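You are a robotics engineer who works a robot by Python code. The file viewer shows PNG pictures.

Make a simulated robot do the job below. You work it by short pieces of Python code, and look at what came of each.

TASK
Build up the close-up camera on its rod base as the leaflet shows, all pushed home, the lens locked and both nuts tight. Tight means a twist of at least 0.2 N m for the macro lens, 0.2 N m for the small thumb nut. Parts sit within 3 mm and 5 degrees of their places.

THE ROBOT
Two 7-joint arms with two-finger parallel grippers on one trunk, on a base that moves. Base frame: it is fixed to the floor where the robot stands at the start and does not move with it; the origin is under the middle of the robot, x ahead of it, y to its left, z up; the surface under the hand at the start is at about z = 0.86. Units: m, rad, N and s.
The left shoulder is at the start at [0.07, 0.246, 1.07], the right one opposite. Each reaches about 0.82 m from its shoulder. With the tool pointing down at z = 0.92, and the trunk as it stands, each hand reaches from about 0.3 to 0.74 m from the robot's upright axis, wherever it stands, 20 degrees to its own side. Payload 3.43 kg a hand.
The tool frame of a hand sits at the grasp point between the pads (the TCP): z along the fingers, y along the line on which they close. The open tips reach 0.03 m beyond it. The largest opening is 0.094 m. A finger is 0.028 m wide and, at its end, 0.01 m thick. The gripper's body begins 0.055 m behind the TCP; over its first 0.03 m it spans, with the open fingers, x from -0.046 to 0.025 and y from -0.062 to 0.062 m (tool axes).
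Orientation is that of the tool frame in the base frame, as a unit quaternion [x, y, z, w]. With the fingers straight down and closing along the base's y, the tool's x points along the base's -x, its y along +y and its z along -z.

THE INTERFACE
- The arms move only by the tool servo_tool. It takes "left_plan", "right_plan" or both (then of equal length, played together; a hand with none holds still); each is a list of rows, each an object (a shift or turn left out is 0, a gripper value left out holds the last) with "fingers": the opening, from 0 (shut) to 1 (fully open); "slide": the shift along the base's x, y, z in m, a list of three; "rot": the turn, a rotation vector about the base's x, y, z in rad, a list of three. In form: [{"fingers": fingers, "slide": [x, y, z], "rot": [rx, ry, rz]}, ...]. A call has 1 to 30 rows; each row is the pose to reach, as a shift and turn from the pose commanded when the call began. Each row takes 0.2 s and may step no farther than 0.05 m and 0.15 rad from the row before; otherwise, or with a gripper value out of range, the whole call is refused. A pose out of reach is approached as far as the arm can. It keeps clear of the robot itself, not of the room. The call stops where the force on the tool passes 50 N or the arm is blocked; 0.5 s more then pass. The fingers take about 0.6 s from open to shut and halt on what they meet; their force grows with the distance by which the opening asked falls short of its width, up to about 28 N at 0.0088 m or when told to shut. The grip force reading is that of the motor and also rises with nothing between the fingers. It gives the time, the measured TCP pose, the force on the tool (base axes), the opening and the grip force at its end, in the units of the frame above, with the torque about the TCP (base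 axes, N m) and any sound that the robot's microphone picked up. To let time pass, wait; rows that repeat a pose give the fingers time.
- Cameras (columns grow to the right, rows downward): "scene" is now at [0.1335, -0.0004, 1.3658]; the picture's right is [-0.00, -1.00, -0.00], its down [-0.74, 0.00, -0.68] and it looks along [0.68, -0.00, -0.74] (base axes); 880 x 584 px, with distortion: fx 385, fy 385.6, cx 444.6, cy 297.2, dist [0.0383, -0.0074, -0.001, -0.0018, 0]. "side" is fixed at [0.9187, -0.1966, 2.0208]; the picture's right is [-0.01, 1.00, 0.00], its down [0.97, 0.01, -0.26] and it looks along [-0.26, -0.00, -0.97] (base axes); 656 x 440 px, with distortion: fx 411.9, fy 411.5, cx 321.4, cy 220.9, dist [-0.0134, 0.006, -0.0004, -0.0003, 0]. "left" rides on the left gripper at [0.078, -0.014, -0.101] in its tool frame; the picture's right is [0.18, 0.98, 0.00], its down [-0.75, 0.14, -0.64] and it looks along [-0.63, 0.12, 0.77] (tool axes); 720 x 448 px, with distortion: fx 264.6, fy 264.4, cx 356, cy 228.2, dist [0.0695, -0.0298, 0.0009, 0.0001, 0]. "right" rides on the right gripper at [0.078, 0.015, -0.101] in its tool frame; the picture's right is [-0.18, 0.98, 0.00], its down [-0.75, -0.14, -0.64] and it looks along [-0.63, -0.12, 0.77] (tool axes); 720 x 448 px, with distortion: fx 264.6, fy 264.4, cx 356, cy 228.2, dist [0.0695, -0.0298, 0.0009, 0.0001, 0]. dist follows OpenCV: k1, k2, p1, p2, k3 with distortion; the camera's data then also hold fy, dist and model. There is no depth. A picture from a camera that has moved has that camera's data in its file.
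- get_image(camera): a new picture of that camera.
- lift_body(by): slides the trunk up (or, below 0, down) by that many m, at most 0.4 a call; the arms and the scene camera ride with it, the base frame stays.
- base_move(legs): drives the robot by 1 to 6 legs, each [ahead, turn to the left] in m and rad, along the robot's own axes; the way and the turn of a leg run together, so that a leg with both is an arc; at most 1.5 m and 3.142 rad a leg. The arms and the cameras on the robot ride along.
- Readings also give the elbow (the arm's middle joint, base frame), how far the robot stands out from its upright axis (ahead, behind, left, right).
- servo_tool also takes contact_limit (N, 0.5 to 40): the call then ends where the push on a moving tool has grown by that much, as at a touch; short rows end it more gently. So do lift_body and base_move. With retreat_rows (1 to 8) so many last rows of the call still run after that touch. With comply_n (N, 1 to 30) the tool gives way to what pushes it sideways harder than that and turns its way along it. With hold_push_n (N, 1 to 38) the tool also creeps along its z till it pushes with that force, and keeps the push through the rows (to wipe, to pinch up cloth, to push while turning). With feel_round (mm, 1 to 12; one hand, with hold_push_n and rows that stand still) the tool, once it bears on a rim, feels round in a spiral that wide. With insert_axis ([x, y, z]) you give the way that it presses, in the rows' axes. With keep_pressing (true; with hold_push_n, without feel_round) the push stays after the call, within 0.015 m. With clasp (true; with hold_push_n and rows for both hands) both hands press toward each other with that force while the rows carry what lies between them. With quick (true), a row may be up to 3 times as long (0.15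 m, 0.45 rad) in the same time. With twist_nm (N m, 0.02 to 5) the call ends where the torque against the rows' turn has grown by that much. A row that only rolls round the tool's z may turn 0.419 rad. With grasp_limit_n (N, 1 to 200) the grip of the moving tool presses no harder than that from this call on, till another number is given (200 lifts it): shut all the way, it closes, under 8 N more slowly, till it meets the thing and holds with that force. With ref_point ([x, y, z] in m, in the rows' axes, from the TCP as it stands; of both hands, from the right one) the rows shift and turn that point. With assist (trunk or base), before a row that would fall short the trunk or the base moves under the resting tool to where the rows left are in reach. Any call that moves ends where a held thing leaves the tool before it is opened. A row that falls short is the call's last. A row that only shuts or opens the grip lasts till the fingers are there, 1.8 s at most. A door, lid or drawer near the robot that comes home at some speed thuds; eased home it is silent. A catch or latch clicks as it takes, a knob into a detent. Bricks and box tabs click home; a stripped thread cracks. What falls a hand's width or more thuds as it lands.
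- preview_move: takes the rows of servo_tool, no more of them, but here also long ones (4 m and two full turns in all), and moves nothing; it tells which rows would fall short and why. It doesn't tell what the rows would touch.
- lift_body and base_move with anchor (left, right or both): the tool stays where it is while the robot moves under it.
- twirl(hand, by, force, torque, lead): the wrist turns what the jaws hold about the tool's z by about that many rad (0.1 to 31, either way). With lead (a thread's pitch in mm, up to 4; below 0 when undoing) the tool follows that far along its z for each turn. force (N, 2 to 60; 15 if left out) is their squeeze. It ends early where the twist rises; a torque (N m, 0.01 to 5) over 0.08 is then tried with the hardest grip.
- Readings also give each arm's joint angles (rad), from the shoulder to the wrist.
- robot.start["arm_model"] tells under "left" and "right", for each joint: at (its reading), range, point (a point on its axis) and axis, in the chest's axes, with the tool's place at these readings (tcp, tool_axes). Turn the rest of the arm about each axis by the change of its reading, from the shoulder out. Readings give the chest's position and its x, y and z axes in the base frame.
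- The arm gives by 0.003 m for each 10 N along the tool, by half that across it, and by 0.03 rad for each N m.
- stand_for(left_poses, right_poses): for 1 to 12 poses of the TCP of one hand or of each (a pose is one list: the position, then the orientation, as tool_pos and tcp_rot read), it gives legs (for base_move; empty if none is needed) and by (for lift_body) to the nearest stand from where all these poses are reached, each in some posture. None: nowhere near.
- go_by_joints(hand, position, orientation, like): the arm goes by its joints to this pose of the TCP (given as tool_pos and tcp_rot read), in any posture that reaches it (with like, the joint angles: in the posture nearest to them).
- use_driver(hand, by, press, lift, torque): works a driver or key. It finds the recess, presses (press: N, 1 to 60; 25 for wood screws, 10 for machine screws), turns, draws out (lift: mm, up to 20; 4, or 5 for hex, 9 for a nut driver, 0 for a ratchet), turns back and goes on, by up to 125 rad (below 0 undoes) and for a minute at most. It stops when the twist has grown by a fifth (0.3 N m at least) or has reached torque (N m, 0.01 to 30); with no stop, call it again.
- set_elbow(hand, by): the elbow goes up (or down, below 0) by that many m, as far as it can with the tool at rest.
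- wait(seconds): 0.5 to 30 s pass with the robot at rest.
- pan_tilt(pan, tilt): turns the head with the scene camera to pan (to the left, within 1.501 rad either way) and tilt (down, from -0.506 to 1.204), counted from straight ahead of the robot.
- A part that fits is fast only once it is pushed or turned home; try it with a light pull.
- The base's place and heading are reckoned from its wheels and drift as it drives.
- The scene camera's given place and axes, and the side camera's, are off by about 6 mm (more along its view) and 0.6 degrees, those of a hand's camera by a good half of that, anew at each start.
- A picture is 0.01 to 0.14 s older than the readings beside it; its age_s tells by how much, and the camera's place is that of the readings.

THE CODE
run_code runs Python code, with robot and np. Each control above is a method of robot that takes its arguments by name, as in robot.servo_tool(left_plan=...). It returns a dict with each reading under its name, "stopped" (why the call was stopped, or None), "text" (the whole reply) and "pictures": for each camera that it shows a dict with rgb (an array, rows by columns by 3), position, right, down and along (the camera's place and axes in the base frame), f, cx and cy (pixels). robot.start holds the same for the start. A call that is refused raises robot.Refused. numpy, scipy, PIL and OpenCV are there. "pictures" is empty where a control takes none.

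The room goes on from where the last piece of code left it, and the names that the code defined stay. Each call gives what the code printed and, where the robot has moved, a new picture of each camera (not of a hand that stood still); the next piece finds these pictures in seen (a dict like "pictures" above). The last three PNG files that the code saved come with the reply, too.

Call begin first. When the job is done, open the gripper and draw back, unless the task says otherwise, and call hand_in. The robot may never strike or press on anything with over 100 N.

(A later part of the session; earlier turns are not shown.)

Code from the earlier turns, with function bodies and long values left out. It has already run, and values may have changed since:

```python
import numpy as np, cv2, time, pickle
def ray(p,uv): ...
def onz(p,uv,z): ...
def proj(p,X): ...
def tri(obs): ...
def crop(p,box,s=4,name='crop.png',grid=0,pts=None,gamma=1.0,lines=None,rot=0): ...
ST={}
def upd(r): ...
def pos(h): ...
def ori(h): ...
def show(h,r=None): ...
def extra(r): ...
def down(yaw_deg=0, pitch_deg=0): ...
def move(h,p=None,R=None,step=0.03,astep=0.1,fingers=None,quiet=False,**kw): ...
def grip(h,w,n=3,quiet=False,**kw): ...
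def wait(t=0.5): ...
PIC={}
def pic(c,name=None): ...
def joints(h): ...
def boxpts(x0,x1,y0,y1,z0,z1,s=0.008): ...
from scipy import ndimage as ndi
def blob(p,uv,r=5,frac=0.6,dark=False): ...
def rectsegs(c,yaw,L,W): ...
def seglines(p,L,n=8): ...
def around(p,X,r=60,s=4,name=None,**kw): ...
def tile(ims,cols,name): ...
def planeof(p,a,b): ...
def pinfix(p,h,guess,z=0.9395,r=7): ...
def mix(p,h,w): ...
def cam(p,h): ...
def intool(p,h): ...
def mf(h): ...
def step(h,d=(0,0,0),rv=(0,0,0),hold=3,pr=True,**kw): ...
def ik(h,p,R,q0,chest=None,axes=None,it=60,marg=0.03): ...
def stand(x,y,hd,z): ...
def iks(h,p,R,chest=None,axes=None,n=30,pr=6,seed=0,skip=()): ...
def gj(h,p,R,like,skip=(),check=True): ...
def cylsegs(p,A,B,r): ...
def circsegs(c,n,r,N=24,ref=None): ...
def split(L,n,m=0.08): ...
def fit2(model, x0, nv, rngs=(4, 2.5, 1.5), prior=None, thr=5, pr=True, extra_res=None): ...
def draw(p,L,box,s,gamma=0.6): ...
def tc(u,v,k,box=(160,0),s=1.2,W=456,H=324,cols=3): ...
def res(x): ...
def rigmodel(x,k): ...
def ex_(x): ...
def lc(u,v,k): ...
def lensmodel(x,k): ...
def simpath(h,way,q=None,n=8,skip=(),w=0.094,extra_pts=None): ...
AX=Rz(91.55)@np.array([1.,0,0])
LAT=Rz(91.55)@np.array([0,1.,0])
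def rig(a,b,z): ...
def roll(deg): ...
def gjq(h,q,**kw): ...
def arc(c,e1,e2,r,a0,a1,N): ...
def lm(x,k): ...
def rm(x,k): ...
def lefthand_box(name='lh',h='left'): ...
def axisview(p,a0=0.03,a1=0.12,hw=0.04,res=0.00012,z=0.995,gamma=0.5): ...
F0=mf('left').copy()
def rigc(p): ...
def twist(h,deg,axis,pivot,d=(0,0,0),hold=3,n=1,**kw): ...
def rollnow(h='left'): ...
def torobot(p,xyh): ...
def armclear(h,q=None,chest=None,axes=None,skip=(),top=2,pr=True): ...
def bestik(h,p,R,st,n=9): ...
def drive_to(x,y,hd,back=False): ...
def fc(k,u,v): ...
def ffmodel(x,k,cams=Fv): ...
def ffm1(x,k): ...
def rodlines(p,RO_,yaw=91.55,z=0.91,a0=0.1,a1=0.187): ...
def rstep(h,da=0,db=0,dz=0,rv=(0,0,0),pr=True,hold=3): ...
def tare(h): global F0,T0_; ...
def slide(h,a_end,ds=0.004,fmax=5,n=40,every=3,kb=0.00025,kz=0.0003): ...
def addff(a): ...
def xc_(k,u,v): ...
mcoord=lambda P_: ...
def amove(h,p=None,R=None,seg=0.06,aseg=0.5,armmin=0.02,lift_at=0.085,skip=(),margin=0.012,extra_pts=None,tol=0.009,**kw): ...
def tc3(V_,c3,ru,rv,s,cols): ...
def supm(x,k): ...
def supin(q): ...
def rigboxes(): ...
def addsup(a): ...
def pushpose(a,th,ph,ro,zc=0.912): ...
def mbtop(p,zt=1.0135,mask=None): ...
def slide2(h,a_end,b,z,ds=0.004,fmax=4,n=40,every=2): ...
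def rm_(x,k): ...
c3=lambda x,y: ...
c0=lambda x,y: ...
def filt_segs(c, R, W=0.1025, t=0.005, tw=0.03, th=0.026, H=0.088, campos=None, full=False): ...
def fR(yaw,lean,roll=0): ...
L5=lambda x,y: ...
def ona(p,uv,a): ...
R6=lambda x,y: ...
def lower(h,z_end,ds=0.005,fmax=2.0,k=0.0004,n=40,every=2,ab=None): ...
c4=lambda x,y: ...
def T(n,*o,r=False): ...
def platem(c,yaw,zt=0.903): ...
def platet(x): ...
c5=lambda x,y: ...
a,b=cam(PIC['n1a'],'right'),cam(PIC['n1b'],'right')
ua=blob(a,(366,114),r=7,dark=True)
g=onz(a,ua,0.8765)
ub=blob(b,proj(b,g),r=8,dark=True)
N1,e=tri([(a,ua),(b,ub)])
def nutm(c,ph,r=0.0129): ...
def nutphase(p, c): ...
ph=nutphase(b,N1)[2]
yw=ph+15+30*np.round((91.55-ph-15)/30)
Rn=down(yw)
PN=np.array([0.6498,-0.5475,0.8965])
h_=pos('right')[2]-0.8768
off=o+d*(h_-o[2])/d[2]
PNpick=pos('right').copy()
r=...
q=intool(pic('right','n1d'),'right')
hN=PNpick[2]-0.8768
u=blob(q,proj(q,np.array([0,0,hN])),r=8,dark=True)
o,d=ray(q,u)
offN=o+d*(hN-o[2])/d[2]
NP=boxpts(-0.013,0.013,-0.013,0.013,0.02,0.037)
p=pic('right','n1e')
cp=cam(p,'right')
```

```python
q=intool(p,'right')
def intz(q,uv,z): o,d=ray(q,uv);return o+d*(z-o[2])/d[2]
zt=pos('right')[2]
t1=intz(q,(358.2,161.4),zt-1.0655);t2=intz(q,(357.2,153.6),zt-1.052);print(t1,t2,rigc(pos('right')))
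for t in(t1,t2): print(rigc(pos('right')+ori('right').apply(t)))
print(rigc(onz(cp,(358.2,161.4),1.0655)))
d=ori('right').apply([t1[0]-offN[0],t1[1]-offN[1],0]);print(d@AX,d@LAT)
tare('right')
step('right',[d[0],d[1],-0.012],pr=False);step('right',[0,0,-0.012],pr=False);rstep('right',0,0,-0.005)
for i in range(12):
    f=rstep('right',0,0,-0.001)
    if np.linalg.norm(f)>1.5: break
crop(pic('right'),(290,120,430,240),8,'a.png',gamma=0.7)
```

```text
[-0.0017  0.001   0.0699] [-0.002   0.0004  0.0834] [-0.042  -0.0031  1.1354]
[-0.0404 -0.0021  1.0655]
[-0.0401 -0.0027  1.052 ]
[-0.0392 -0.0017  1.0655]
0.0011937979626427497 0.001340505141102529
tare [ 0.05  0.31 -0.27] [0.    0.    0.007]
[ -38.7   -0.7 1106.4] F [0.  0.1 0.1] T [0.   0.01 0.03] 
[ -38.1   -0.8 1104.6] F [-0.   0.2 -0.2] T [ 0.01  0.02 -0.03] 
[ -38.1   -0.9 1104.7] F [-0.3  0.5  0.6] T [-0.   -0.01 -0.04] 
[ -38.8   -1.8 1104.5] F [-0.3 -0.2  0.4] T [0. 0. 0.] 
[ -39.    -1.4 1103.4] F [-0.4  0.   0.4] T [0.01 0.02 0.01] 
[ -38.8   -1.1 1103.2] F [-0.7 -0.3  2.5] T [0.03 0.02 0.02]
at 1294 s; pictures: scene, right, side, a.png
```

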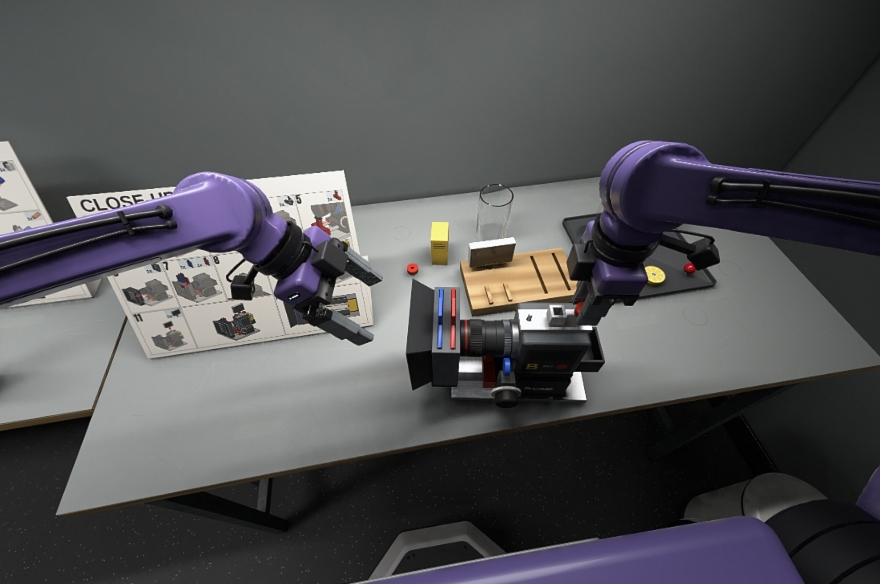

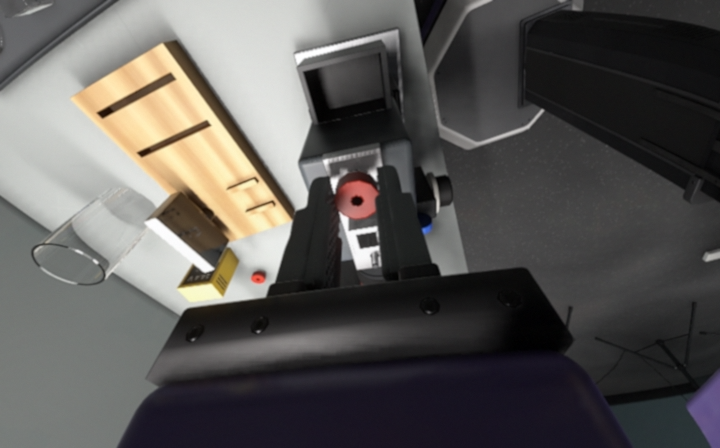

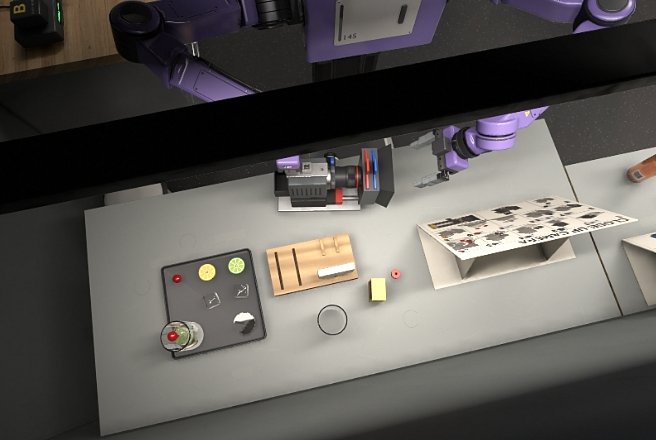

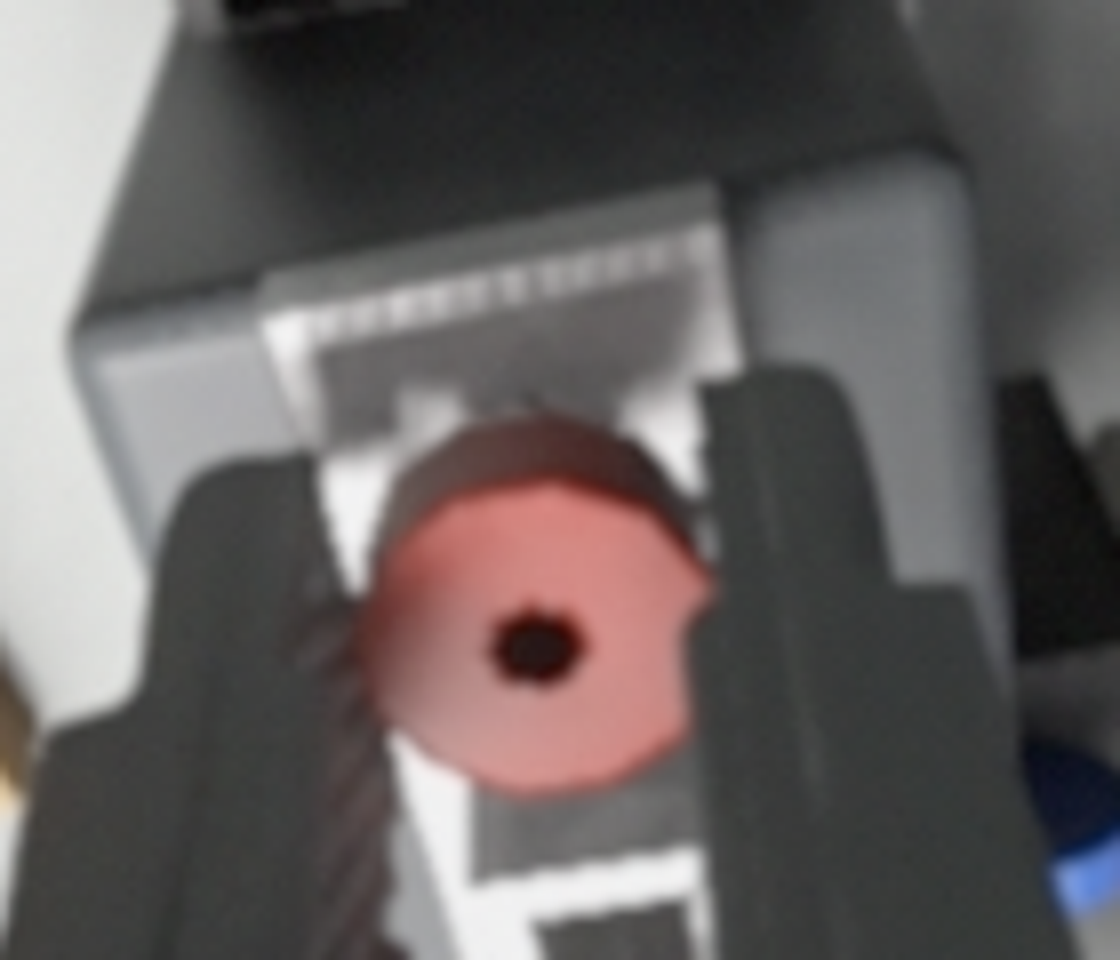

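```python
p2=pic('right','n1f');q2=intool(p2,'right');z2=pos('right')[2]
k8=lambda x,y,v0:(290+x/8-.5,v0+y/8-.5)
A1,A2=[intz(q,k8(*uv,100),zt-1.052) for uv in((316,327),(714,240))];B1,B2=[intz(q2,k8(*uv,120),z2-1.052) for uv in((263,318),(718,228))]
print(A1,A2,B1,B2)
print('stud in tool now',t1[:2]+((B1+B2)-(A1+A2))[:2]/2,'hole',t2[:2]+((B1+B2)-(A1+A2))[:2]/2,'nut',offN[:2])
print(ori('right').as_matrix().round(3))
around(pic('scene'),rig(-0.03,0,1.065),(40,30),12,'b.png',gamma=0.7)
```

```text
[ 0.0114 -0.0175  0.0834] [0.0124 0.0182 0.0834] [ 0.0128 -0.0191  0.0512] [0.0134 0.0163 0.0512]
stud in tool now [-0.0005 -0.0007] hole [-0.0008 -0.0013] nut [-0.0005 -0.0003]
[[ 0.028 -1.    -0.007]
 [-1.    -0.028 -0.002]
 [ 0.001  0.007 -1.   ]]
at 1294 s; pictures: b.png
```

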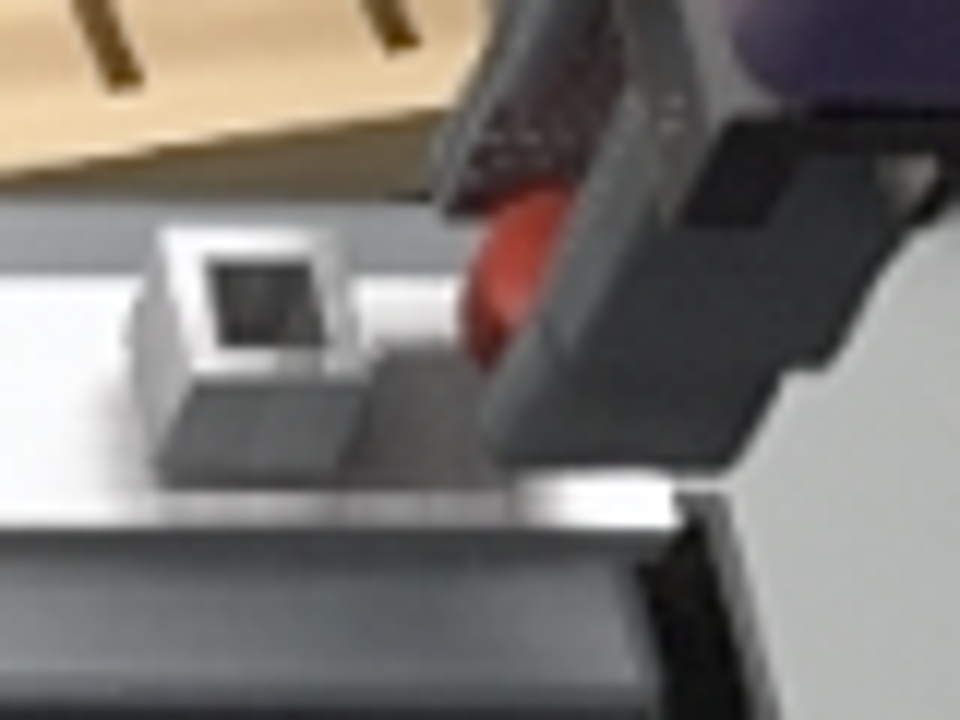

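```python
f=rstep('right',-0.0004,-0.0006,0)
f=rstep('right',0,0,-0.0005)
for da,db in[(-0.0006,0),(0,-0.0006),(0.0006,0),(0.0006,0),(0,0.0006),(0,0.0006),(-0.0006,0),(-0.0006,0),(0,-0.0006),(0.0006,0)]:
    print(da,db,end=' ');f=rstep('right',da,db,0)
    if f[2]<0.7: break
```

```text
[ -39.    -1.1 1103.2] F [ 0.7 -0.5  3.4] T [ 0.01 -0.05 -0.04] 
[ -39.1   -1.1 1103.2] F [ 0.3 -0.2  3.1] T [-0.01 -0.01 -0.01] 
-0.0006 0 [ -40.8   -1.4 1101.6] F [ 0.3 -0.1  1.8] T [ 0.06  0.01 -0.01] 
0 -0.0006 [ -40.3   -1.9 1101.4] F [-0.5  0.7  0.2] T [ 0.05  0.04 -0.02]
at 1297 s; pictures: scene, side
```

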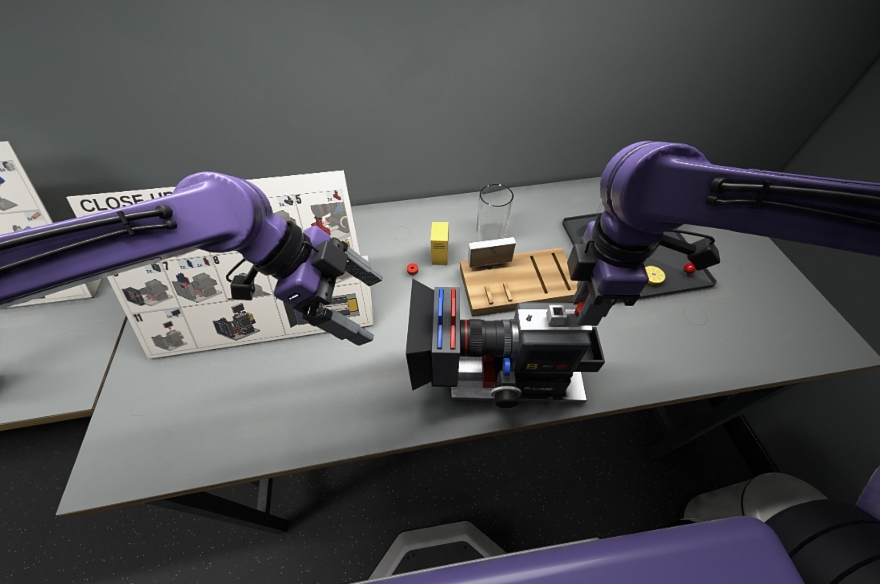

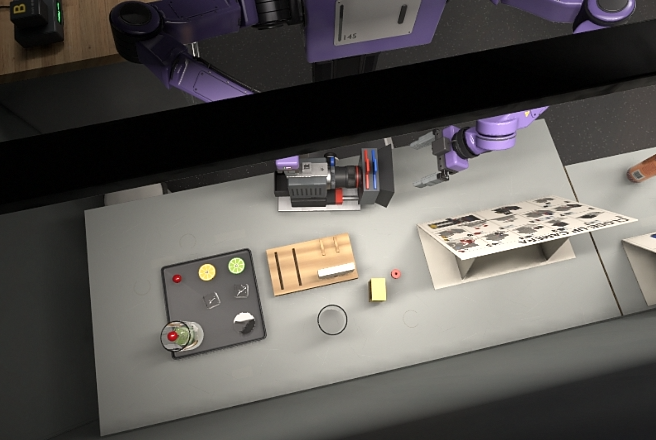

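```python
rstep('right',0,0.0002,0)
for i in range(10):
    f=rstep('right',0,0,-0.0008)
    if np.linalg.norm(f)>2.5: break
crop(pic('right'),(290,120,430,240),8,'a.png',gamma=0.7)
```

```text
[ -40.3   -1.9 1101.4] F [-1.1  0.8  0.1] T [0.02 0.03 0.01] 
[ -40.3   -1.9 1101.3] F [-0.4  0.7  0.1] T [ 0.02 -0.01  0.  ] 
[ -39.9   -2.  1099.6] F [-0.9  1.   0.1] T [-0.02  0.04  0.02] 
[ -39.7   -3.1 1099.3] F [-0.8  0.4  0. ] T [0.   0.01 0.  ] 
[ -40.8   -2.  1097.8] F [-0.6  0.4  0.3] T [ 0.04 -0.02  0.01] 
[ -40.8   -2.  1097.7] F [-0.6  0.4  0.1] T [0.03 0.02 0.02] 
[ -40.7   -1.6 1096.6] F [-0.5  0.5  0.3] T [ 0.06 -0.   -0.05] 
[ -41.2   -0.9 1094.9] F [-0.7  1.2 -0.8] T [-0.04  0.02  0.02] 
[ -40.9   -0.9 1095. ] F [-2.5  0.6 -0.4] T [-0.01  0.09 -0.01]
at 1306 s; pictures: scene, right, side, a.png
```

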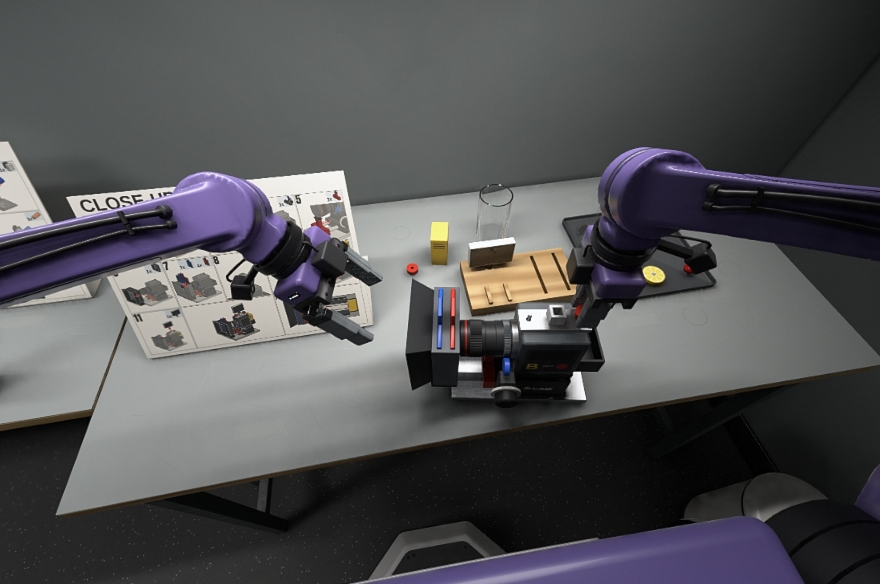

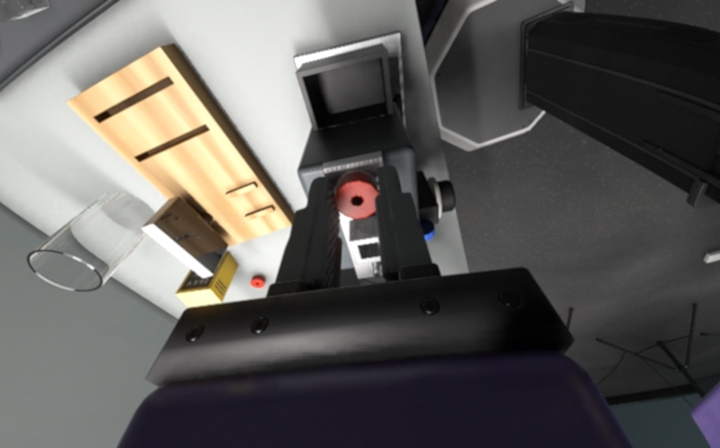

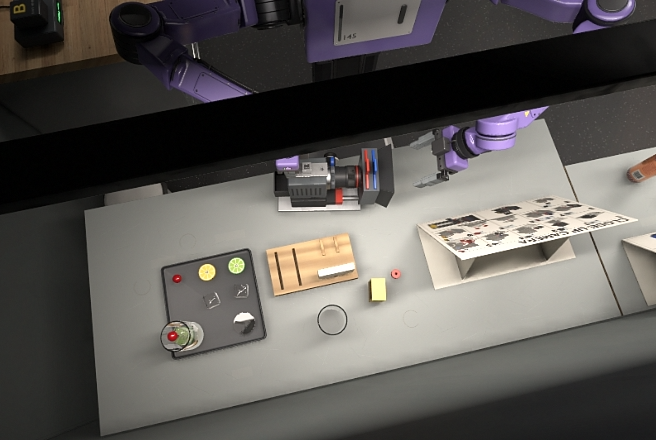

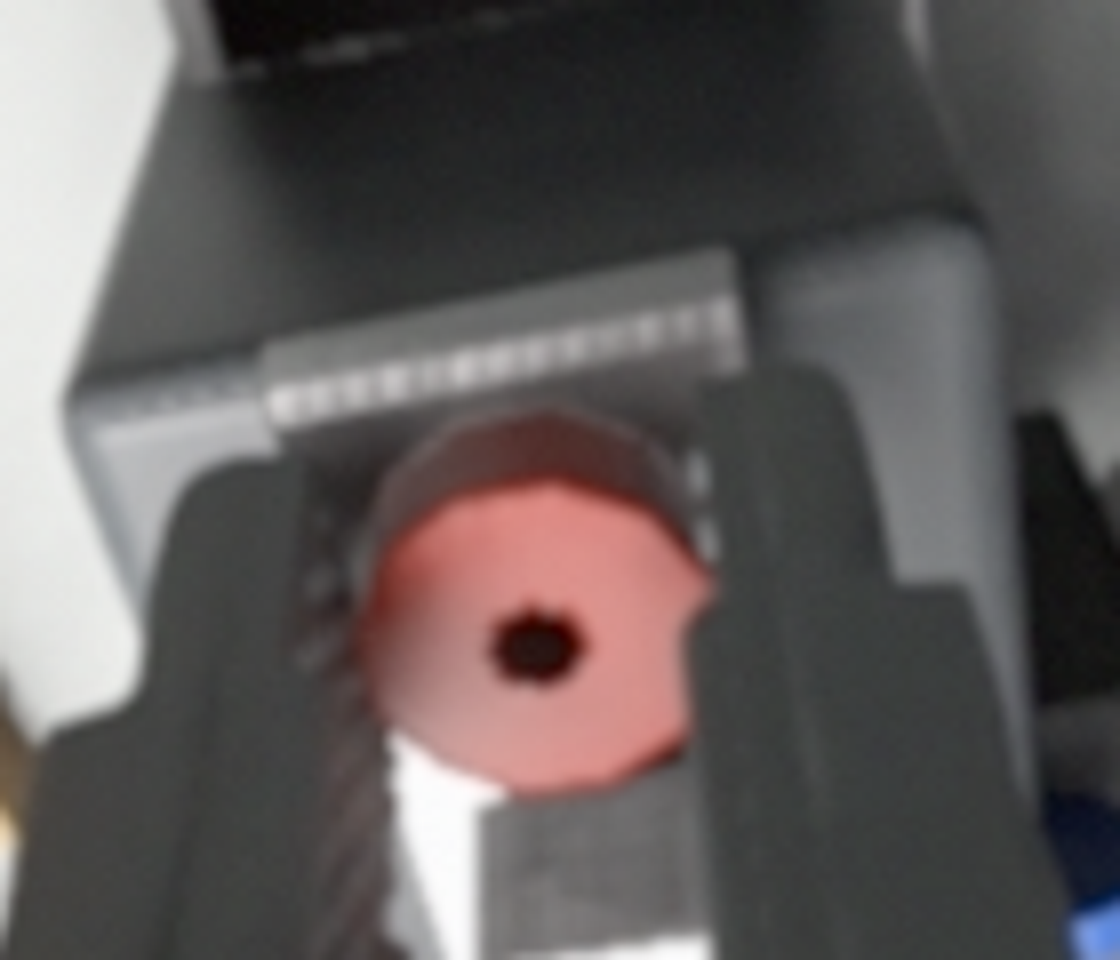

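```python
f=rstep('right',-0.0008,0.0003,0)
for i in range(8):
    f=rstep('right',np.clip(0.0003*f[0],-.0005,.0005),np.clip(0.0003*f[1],-.0005,.0005),-0.0006)
    if f[2]>2.0: break
```

```text
[ -41.2   -0.9 1094.8] F [-1.7  0.9  0. ] T [-0.02 -0.04 -0.01] 
[ -41.3   -0.9 1094.8] F [-0.1  0.7  0.5] T [-0.03 -0.01 -0.01] 
[ -41.3   -0.9 1094.8] F [-0.4 -1.6  3. ] T [-0.04 -0.03 -0.01]
at 1308 s; pictures: scene, side
```

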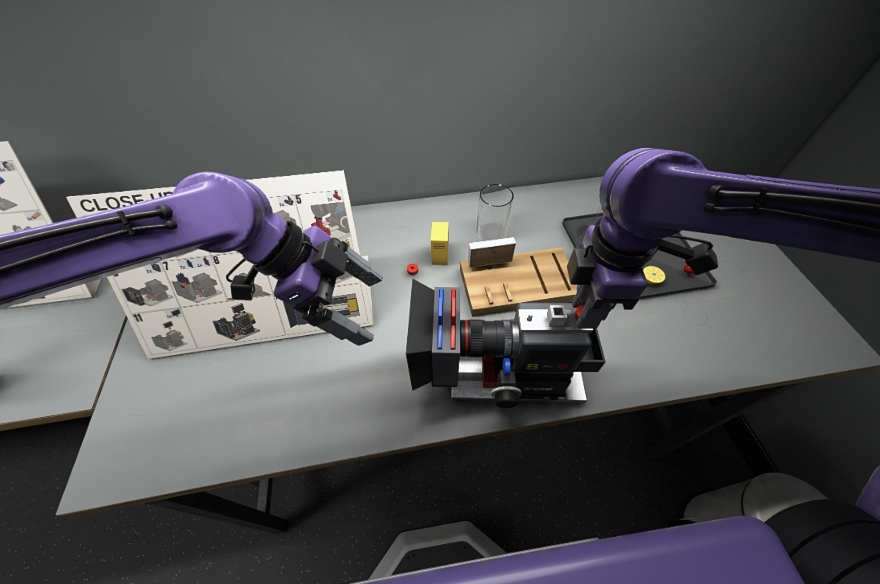

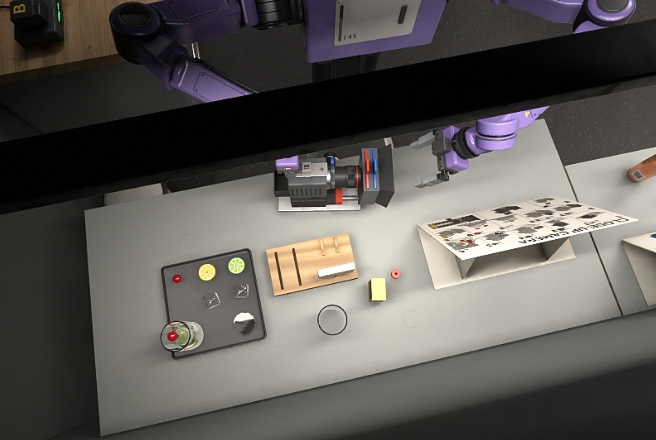

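```python
MR=np.array([AX,LAT,[0,0,1]])
def yawnow(h='right'):
    x=ori(h).as_matrix()[:,0];return np.degrees(np.arctan2(-x[1],-x[0]))
def notes(r):
    known=('time_s','left_','right_','trunk travel','robot x','stands out','chest ','head pan','left joints','right joints')
    return [l for l in r['text'].split('\n') if l.strip() and not l.startswith(known)]
def turn(deg,dz=0.0,n=None,hold=3,h='right',dxy=(0,0),**kw):
    n=n or int(np.ceil(abs(deg)/15))
    rows=[{'rot':[0,0,float(np.radians(deg)*(i+1)/n)],'slide':[float(dxy[0]*(i+1)/n),float(dxy[1]*(i+1)/n),float(dz*(i+1)/n)]} for i in range(n)];rows+=[rows[-1]]*hold
    ST.pop(h+'_mean force',None)
    r=upd(robot.servo_tool(**{h+'_plan':rows},**kw));return r
def log(tag,r=None,h='right'):
    f=MR@(mf(h)-F0);t=MR@(np.array(ST[h+'_ft_torque'])-T0_)
    print(tag,'yaw %.1f'%yawnow(h),(rigc(pos(h))*1000).round(1),'F',f.round(1),'T',t.round(2),ST[h+'_opening'],ST[h+'_grasp_force'],*(notes(r) if r else []));return f,t
def fing(w,n=4,h='right',**kw):
    ST.pop(h+'_mean force',None)
    return upd(robot.servo_tool(**{h+'_plan':[{'fingers':float(w/0.094)}]*n},**kw))
rstep('right',0,-0.0003,0)
r=turn(-30,-0.0001,twist_nm=0.15);log('turn',r)
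r=fing(0.031);log('open',r)
r=turn(60,0.0008,hold=2);log('back',r)
r=fing(0.0,n=5);log('shut',r)
r=turn(-60,-0.0009,twist_nm=0.15);log('turn',r)
crop(pic('right'),(290,120,430,240),8,'a.png',gamma=0.7)
```

```text
[ -41.3   -0.9 1094.8] F [-0.6  0.5  3.2] T [-0.02 -0.01  0.02] 
turn yaw 61.5 [ -41.3   -0.6 1094.7] F [-0.4  0.1  3.1] T [0.01 0.01 0.04] 0.0249 27.7
open yaw 61.5 [ -40.6   -1.  1093.7] F [-0.6  0.1  1.2] T [ 0.01  0.04 -0.03] 0.0308 0.0
back yaw 121.6 [ -40.6   -1.8 1093.4] F [ 0.  -0.   0.5] T [ 0.02 -0.03  0.02] 0.0308 0.1
shut yaw 121.7 [ -40.6   -1.7 1093.4] F [-0.4  0.5  0.4] T [0.04 0.01 0.  ] 0.0236 28.2
turn yaw 61.7 [ -41.    -0.5 1093.4] F [0.1 0.5 0.3] T [ 0.01 -0.    0.  ] 0.0233 28.2
at 1316 s; pictures: scene, right, side, a.png
```

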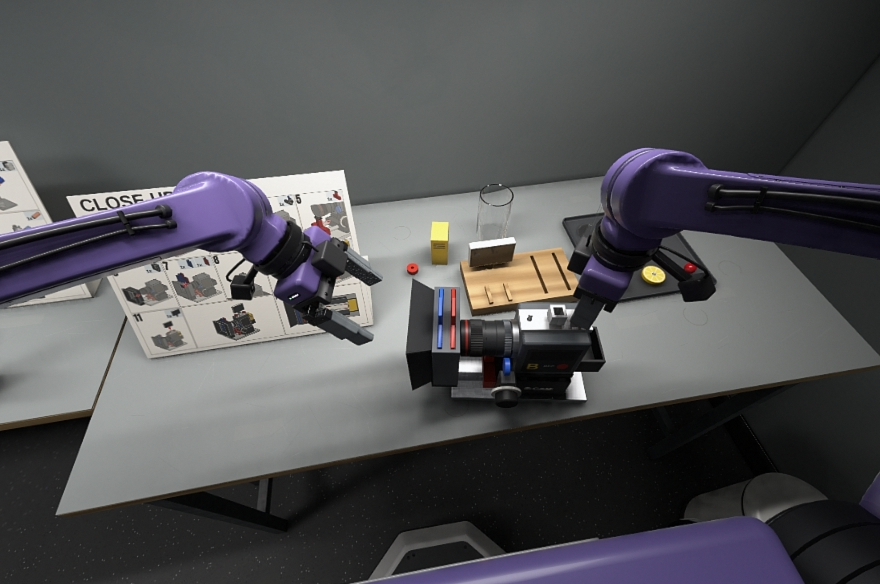

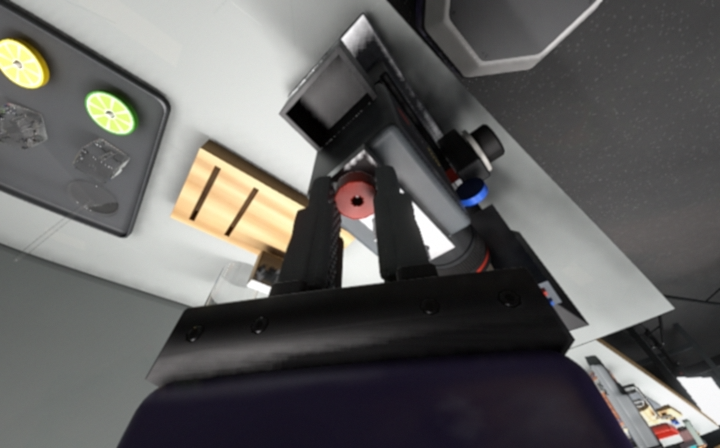

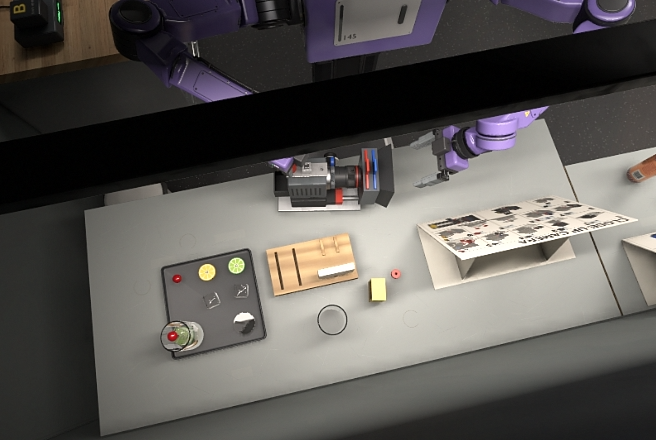

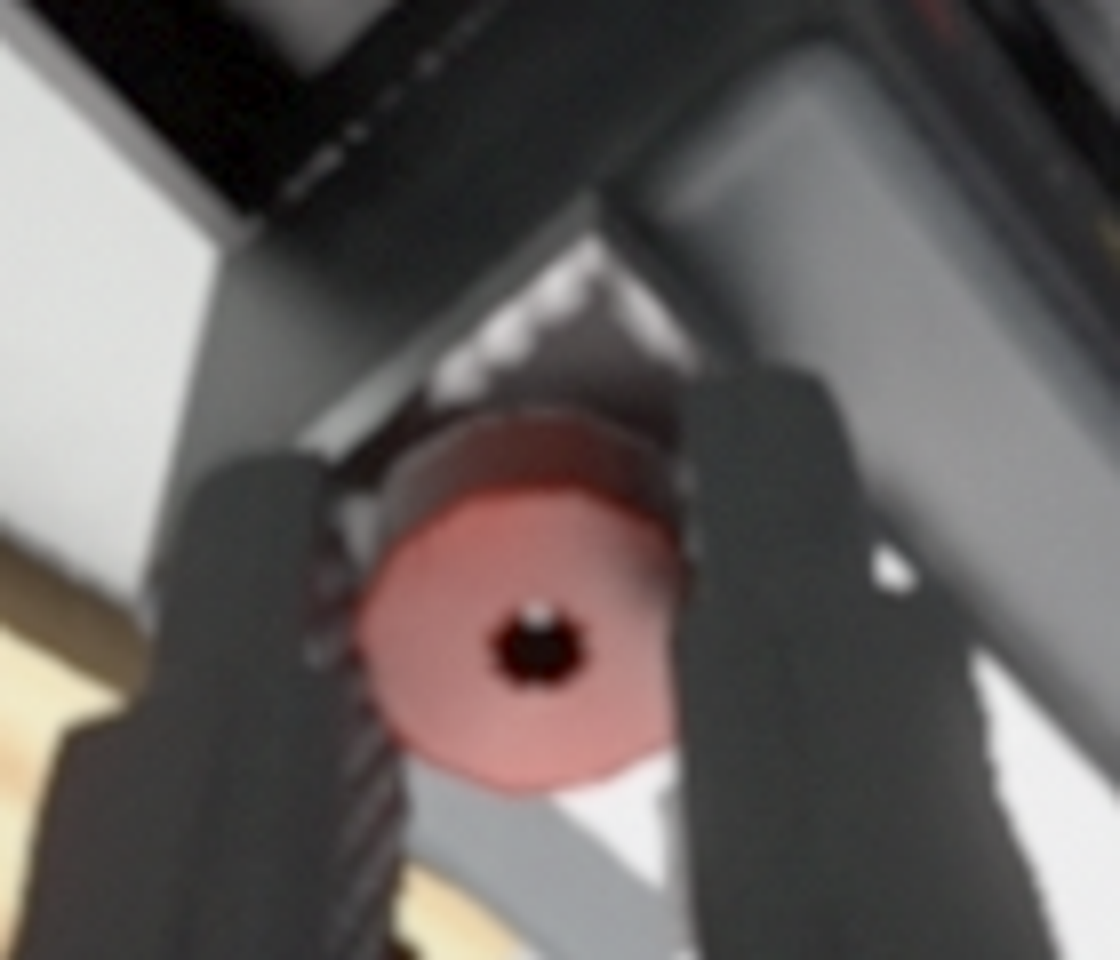

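```python
for dz in(0.0008,0.0006,-0.0014,-0.0008):
    rstep('right',0,0,dz)
rstep('right',0,0,0.0008)
def stroke(lead=0.001,lim=0.12,A=60,pr=True,dxy=(0,0),dz=0):
    r=fing(0.031,n=4)
    r=turn(A,dz,hold=2,dxy=dxy)
    if r['stopped']: log('back',r);raise Exception('stopped going back')
    f0=MR@(mf('right')-F0)
    r=fing(0.0,n=5);f1=MR@(mf('right')-F0)
    r=turn(-A,-lead*A/360,twist_nm=lim)
    f,t=log('turn',r);return r,f1,f,t
for i in range(6):
    r,f1,f,t=stroke();print('    after shut',f1.round(1))
    if r['stopped']: break
crop(pic('right'),(290,120,430,240),8,'a.png',gamma=0.7)
```

```text
[ -41.    -0.5 1093.4] F [0.3 0.9 0.4] T [ 0.05 -0.04 -0.03] 
[ -41.    -0.6 1093.4] F [0.4 1.  0.1] T [ 0.05 -0.08  0.  ] 
[ -41.1   -0.5 1093.4] F [-0.5  0.5  0.4] T [ 0.04 -0.    0.01] 
[ -41.1   -0.5 1093.4] F [-0.7  0.4  3.4] T [ 0.02 -0.05 -0.02] 
[ -41.1   -0.5 1093.4] F [-1.   0.1  3.1] T [ 0.05 -0.05 -0.02] 
turn yaw 61.6 [ -41.5   -0.9 1093.8] F [-0.6  0.9  0.3] T [0.02 0.01 0.02] 0.0244 27.6
    after shut [-0.4  0.5  0.7]
turn yaw 61.3 [ -41.5   -0.9 1093.1] F [ 1.6  1.7 -0. ] T [-0.02 -0.04  0.01] 0.0244 27.6
    after shut [0.3 0.4 0.3]
turn yaw 61.3 [ -41.5   -1.7 1093.5] F [-0.1  1.2  0.6] T [0.03 0.04 0.  ] 0.0236 28.4
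    after shut [-0.  -1.1  0.6]
turn yaw 61.6 [ -40.6   -1.2 1092. ] F [-0.3  1.1  0.3] T [ 0.01 -0.    0.03] 0.0246 28.1
    after shut [-0.2  0.2  0.4]
turn yaw 61.4 [ -40.5   -1.3 1092.2] F [0.1 0.7 0.8] T [-0.01 -0.01  0.02] 0.0245 27.9
    after shut [-0.1 -0.1  0.4]
turn yaw 61.7 [ -41.9   -1.8 1093.1] F [-0.1  0.4  0.6] T [ 0.01 -0.    0.01] 0.0229 27.9
    after shut [-0.1  0.3  0.3]
at 1355 s; pictures: scene, side, a.png
```

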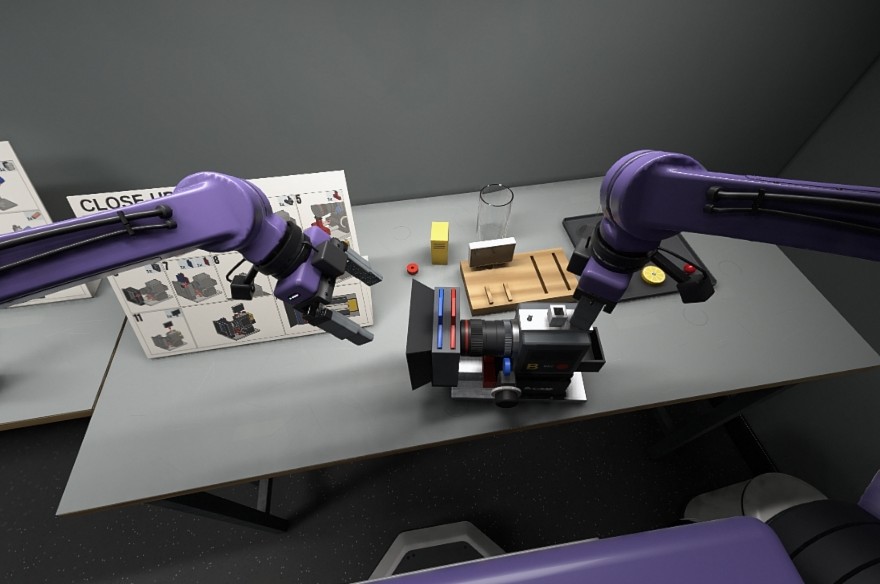

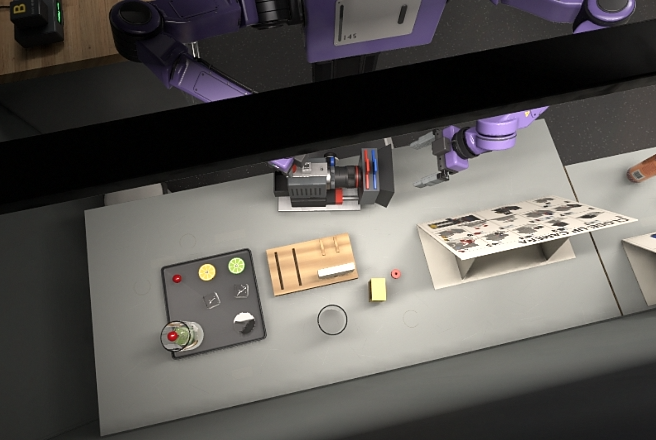

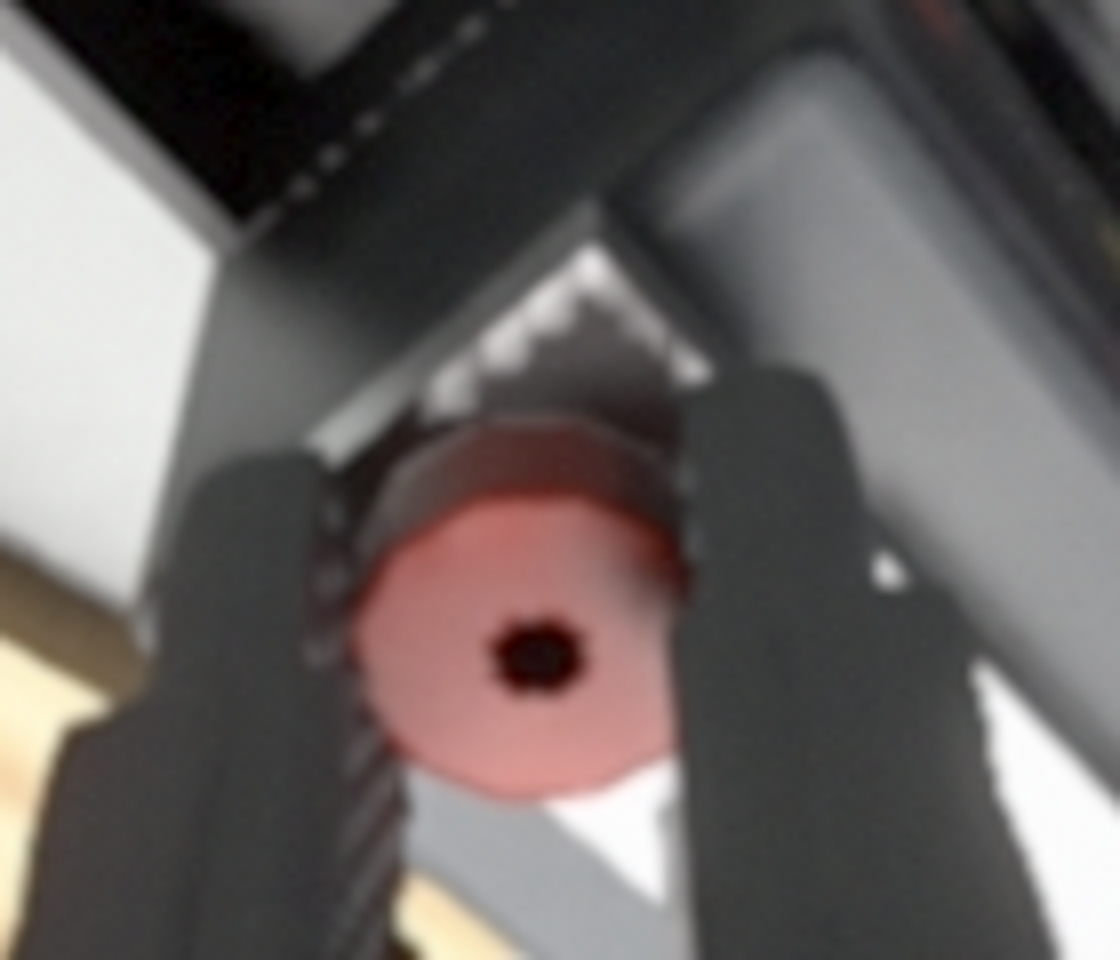

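```python
def nutmeas(name=None):
    p=pic('right',name);q=intool(p,'right');u=blob(q,proj(q,np.array([0,0,0.02])),r=8,dark=True)
    return p,u
def pstroke(push=0.0016,lim=0.12,A=60,lead=0.001):
    r=fing(0.031,n=4)
    r=turn(A,push+0.0003,hold=2)
    if r['stopped']: log('back',r);raise Exception('stopped going back')
    step('right',[0,0,-0.0003],pr=False,hold=1)
    r=fing(0.0,n=5)
    step('right',[0,0,-push],pr=False,hold=2);f1=MR@(mf('right')-F0)
    r=turn(-A,-lead*A/360,twist_nm=lim)
    f,t=log('turn',r);return r,f1,f,t
step('right',[0,0,0.001],pr=False) if False else None
for i in range(7):
    r,f1,f,t=pstroke(lead=0.0);p,u=nutmeas('ns%d'%i);print('    pushed',f1.round(1),u.round(2))
    if r['stopped']: break
tile([crop(PIC['ns%d'%k],(310,135,410,235),6,None,gamma=0.7) for k in(0,i)],2,'a.png')
```

```text
turn yaw 61.3 [ -41.    -0.8 1092.1] F [-0.2  0.3  3.4] T [ 0.06 -0.    0.  ] 0.0244 28.1
    pushed [-0.3 -1.4  3. ] [356.85 200.6 ]
turn yaw 61.8 [ -40.7   -0.7 1094.4] F [-0.6  0.5  3.4] T [ 0.06 -0.01  0.  ] 0.0249 27.9
    pushed [-0.7 -0.5  2.9] [356.69 198.77]
turn yaw 61.8 [ -40.5   -1.8 1092.4] F [-0.7  0.4  4. ] T [-0.   -0.05  0.04] 0.0231 27.9
    pushed [-0.7 -0.7  4.6] [356.65 198.88]
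turn yaw 61.5 [ -41.1   -0.5 1093.2] F [-0.9  0.2  5.7] T [ 0.03 -0.02  0.02] 0.0248 27.8
    pushed [-0.9 -0.4  5. ] [356.85 200.28]
turn yaw 61.8 [ -42.1   -1.7 1093.4] F [-1.1 -0.3  5.9] T [-0.   -0.04  0.02] 0.0249 28.3
    pushed [-1.2 -1.6  5.6] [356.95 200.04]
turn yaw 61.5 [ -41.7   -0.8 1093.5] F [-0.5  0.7  3.2] T [ 0.05 -0.02  0.02] 0.0232 27.2
    pushed [-0.4  0.   3.3] [356.92 200.31]
turn yaw 61.8 [ -41.2    0.1 1092.9] F [-1.3  0.6  5.2] T [0.04 0.01 0.04] 0.0246 28.0
    pushed [-0.8 -1.4  5.2] [356.77 199.49]
at 1404 s; pictures: scene, side, a.png
```

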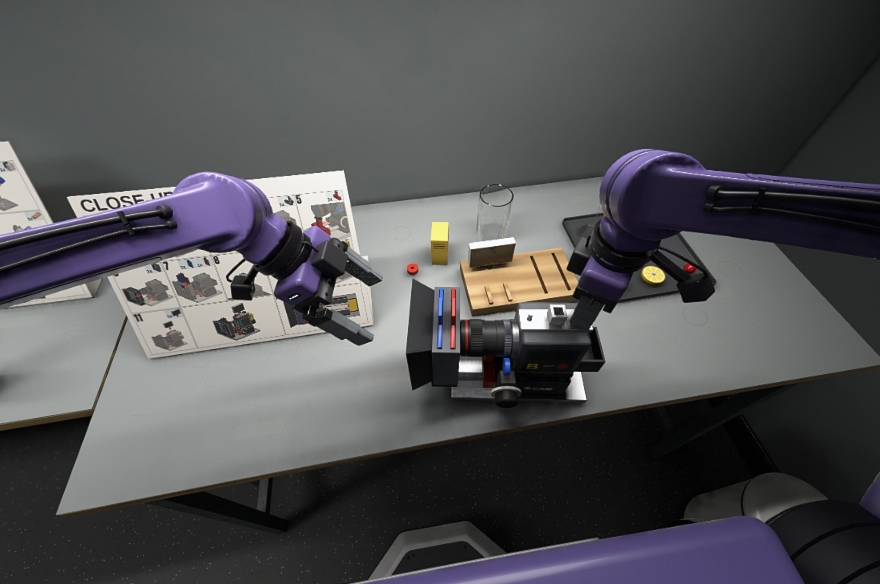

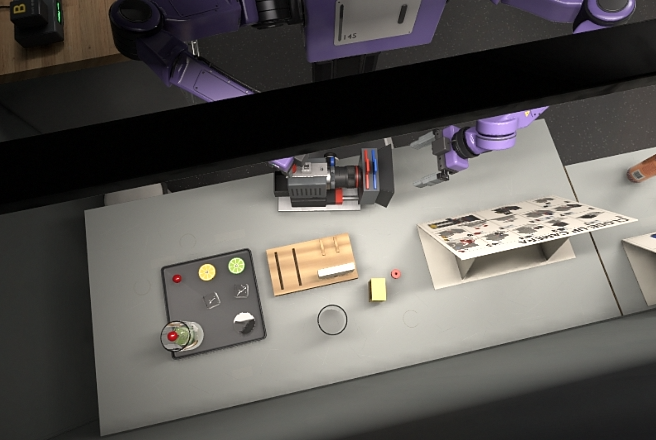

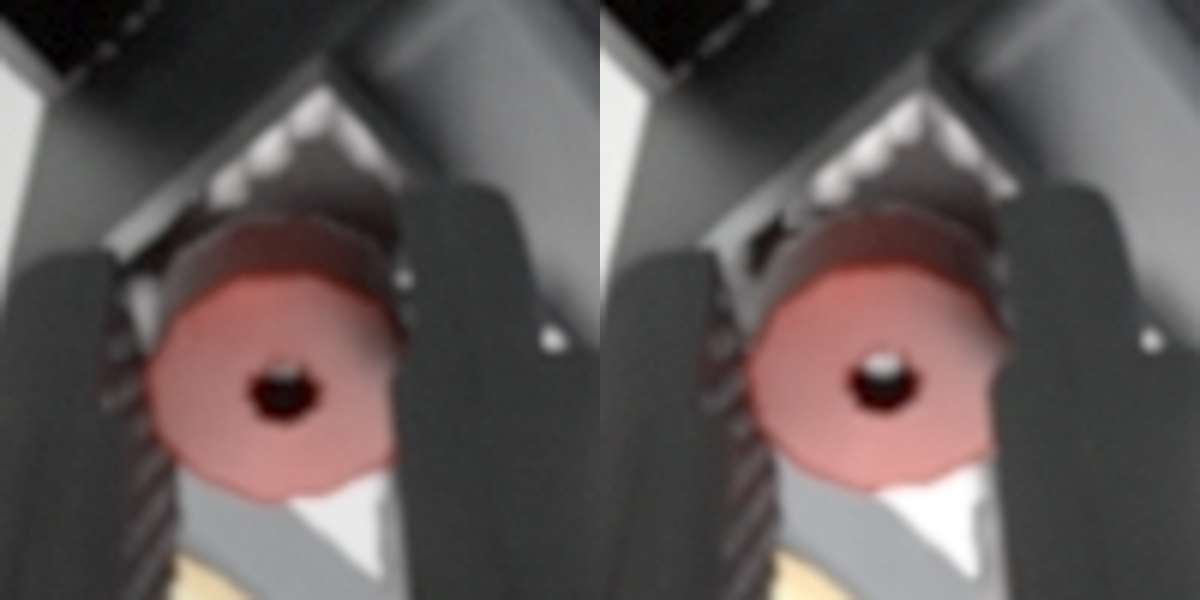

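```python
tot=0
for i in range(6):
    f=rstep('right',0,0,0.0008);tot+=0.0008
    if f[2]<-2: break
rstep('right',0,0,-tot)
def cornerv(p,ref=None,box=(352,138,376,160)):
    a=p['rgb'].astype(np.float32).mean(2);b=ref['rgb'].astype(np.float32).mean(2)
    box=(385,100,470,165);w=cv2.createHanningWindow((box[2]-box[0],box[3]-box[1]),cv2.CV_32F)
    return np.array(cv2.phaseCorrelate(b[box[1]:box[3],box[0]:box[2]].copy(),a[box[1]:box[3],box[0]:box[2]].copy(),w)[0])
def nutc(p):
    G=p['rgb'].astype(float);red=(G[...,0]-0.5*(G[...,1]+G[...,2]))[170:230,345:368]
    pr=red.mean(1);d=np.gradient(ndi.gaussian_filter1d(pr,0.7));w=np.clip(-d[35:]-0.4*(-d[35:]).max(),0,None)
    return 205+(np.arange(len(w))*w).sum()/w.sum()
for k in range(7): print(k,nutc(PIC['ns%d'%k]).round(2),cornerv(PIC['ns%d'%k],PIC['ns0']).round(2))
```

```text
[ -41.2    0.1 1092.9] F [-1.1  0.7  2.8] T [0.   0.03 0.03] 
[ -41.2    0.1 1093. ] F [-0.7  0.3  1.5] T [0.02 0.01 0.  ] 
[ -41.2    0.1 1093. ] F [-0.1  0.4  0.8] T [ 0.05 -0.02 -0.01] 
[ -41.2    0.1 1093. ] F [ 0.3  0.7 -2.4] T [0.   0.01 0.02] 
[ -41.2    0.1 1092.9] F [-0.6  0.3  4.5] T [0.11 0.03 0.  ] 
0 217.54 [-0.  0.]
1 216.19 [0.21 0.19]
2 216.34 [0.2  0.34]
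3 216.69 [0.66 0.6 ]
4 216.45 [0.28 1.03]
5 216.65 [0.1  0.52]
6 215.65 [0.83 0.41]
at 1408 s; pictures: scene, side
```

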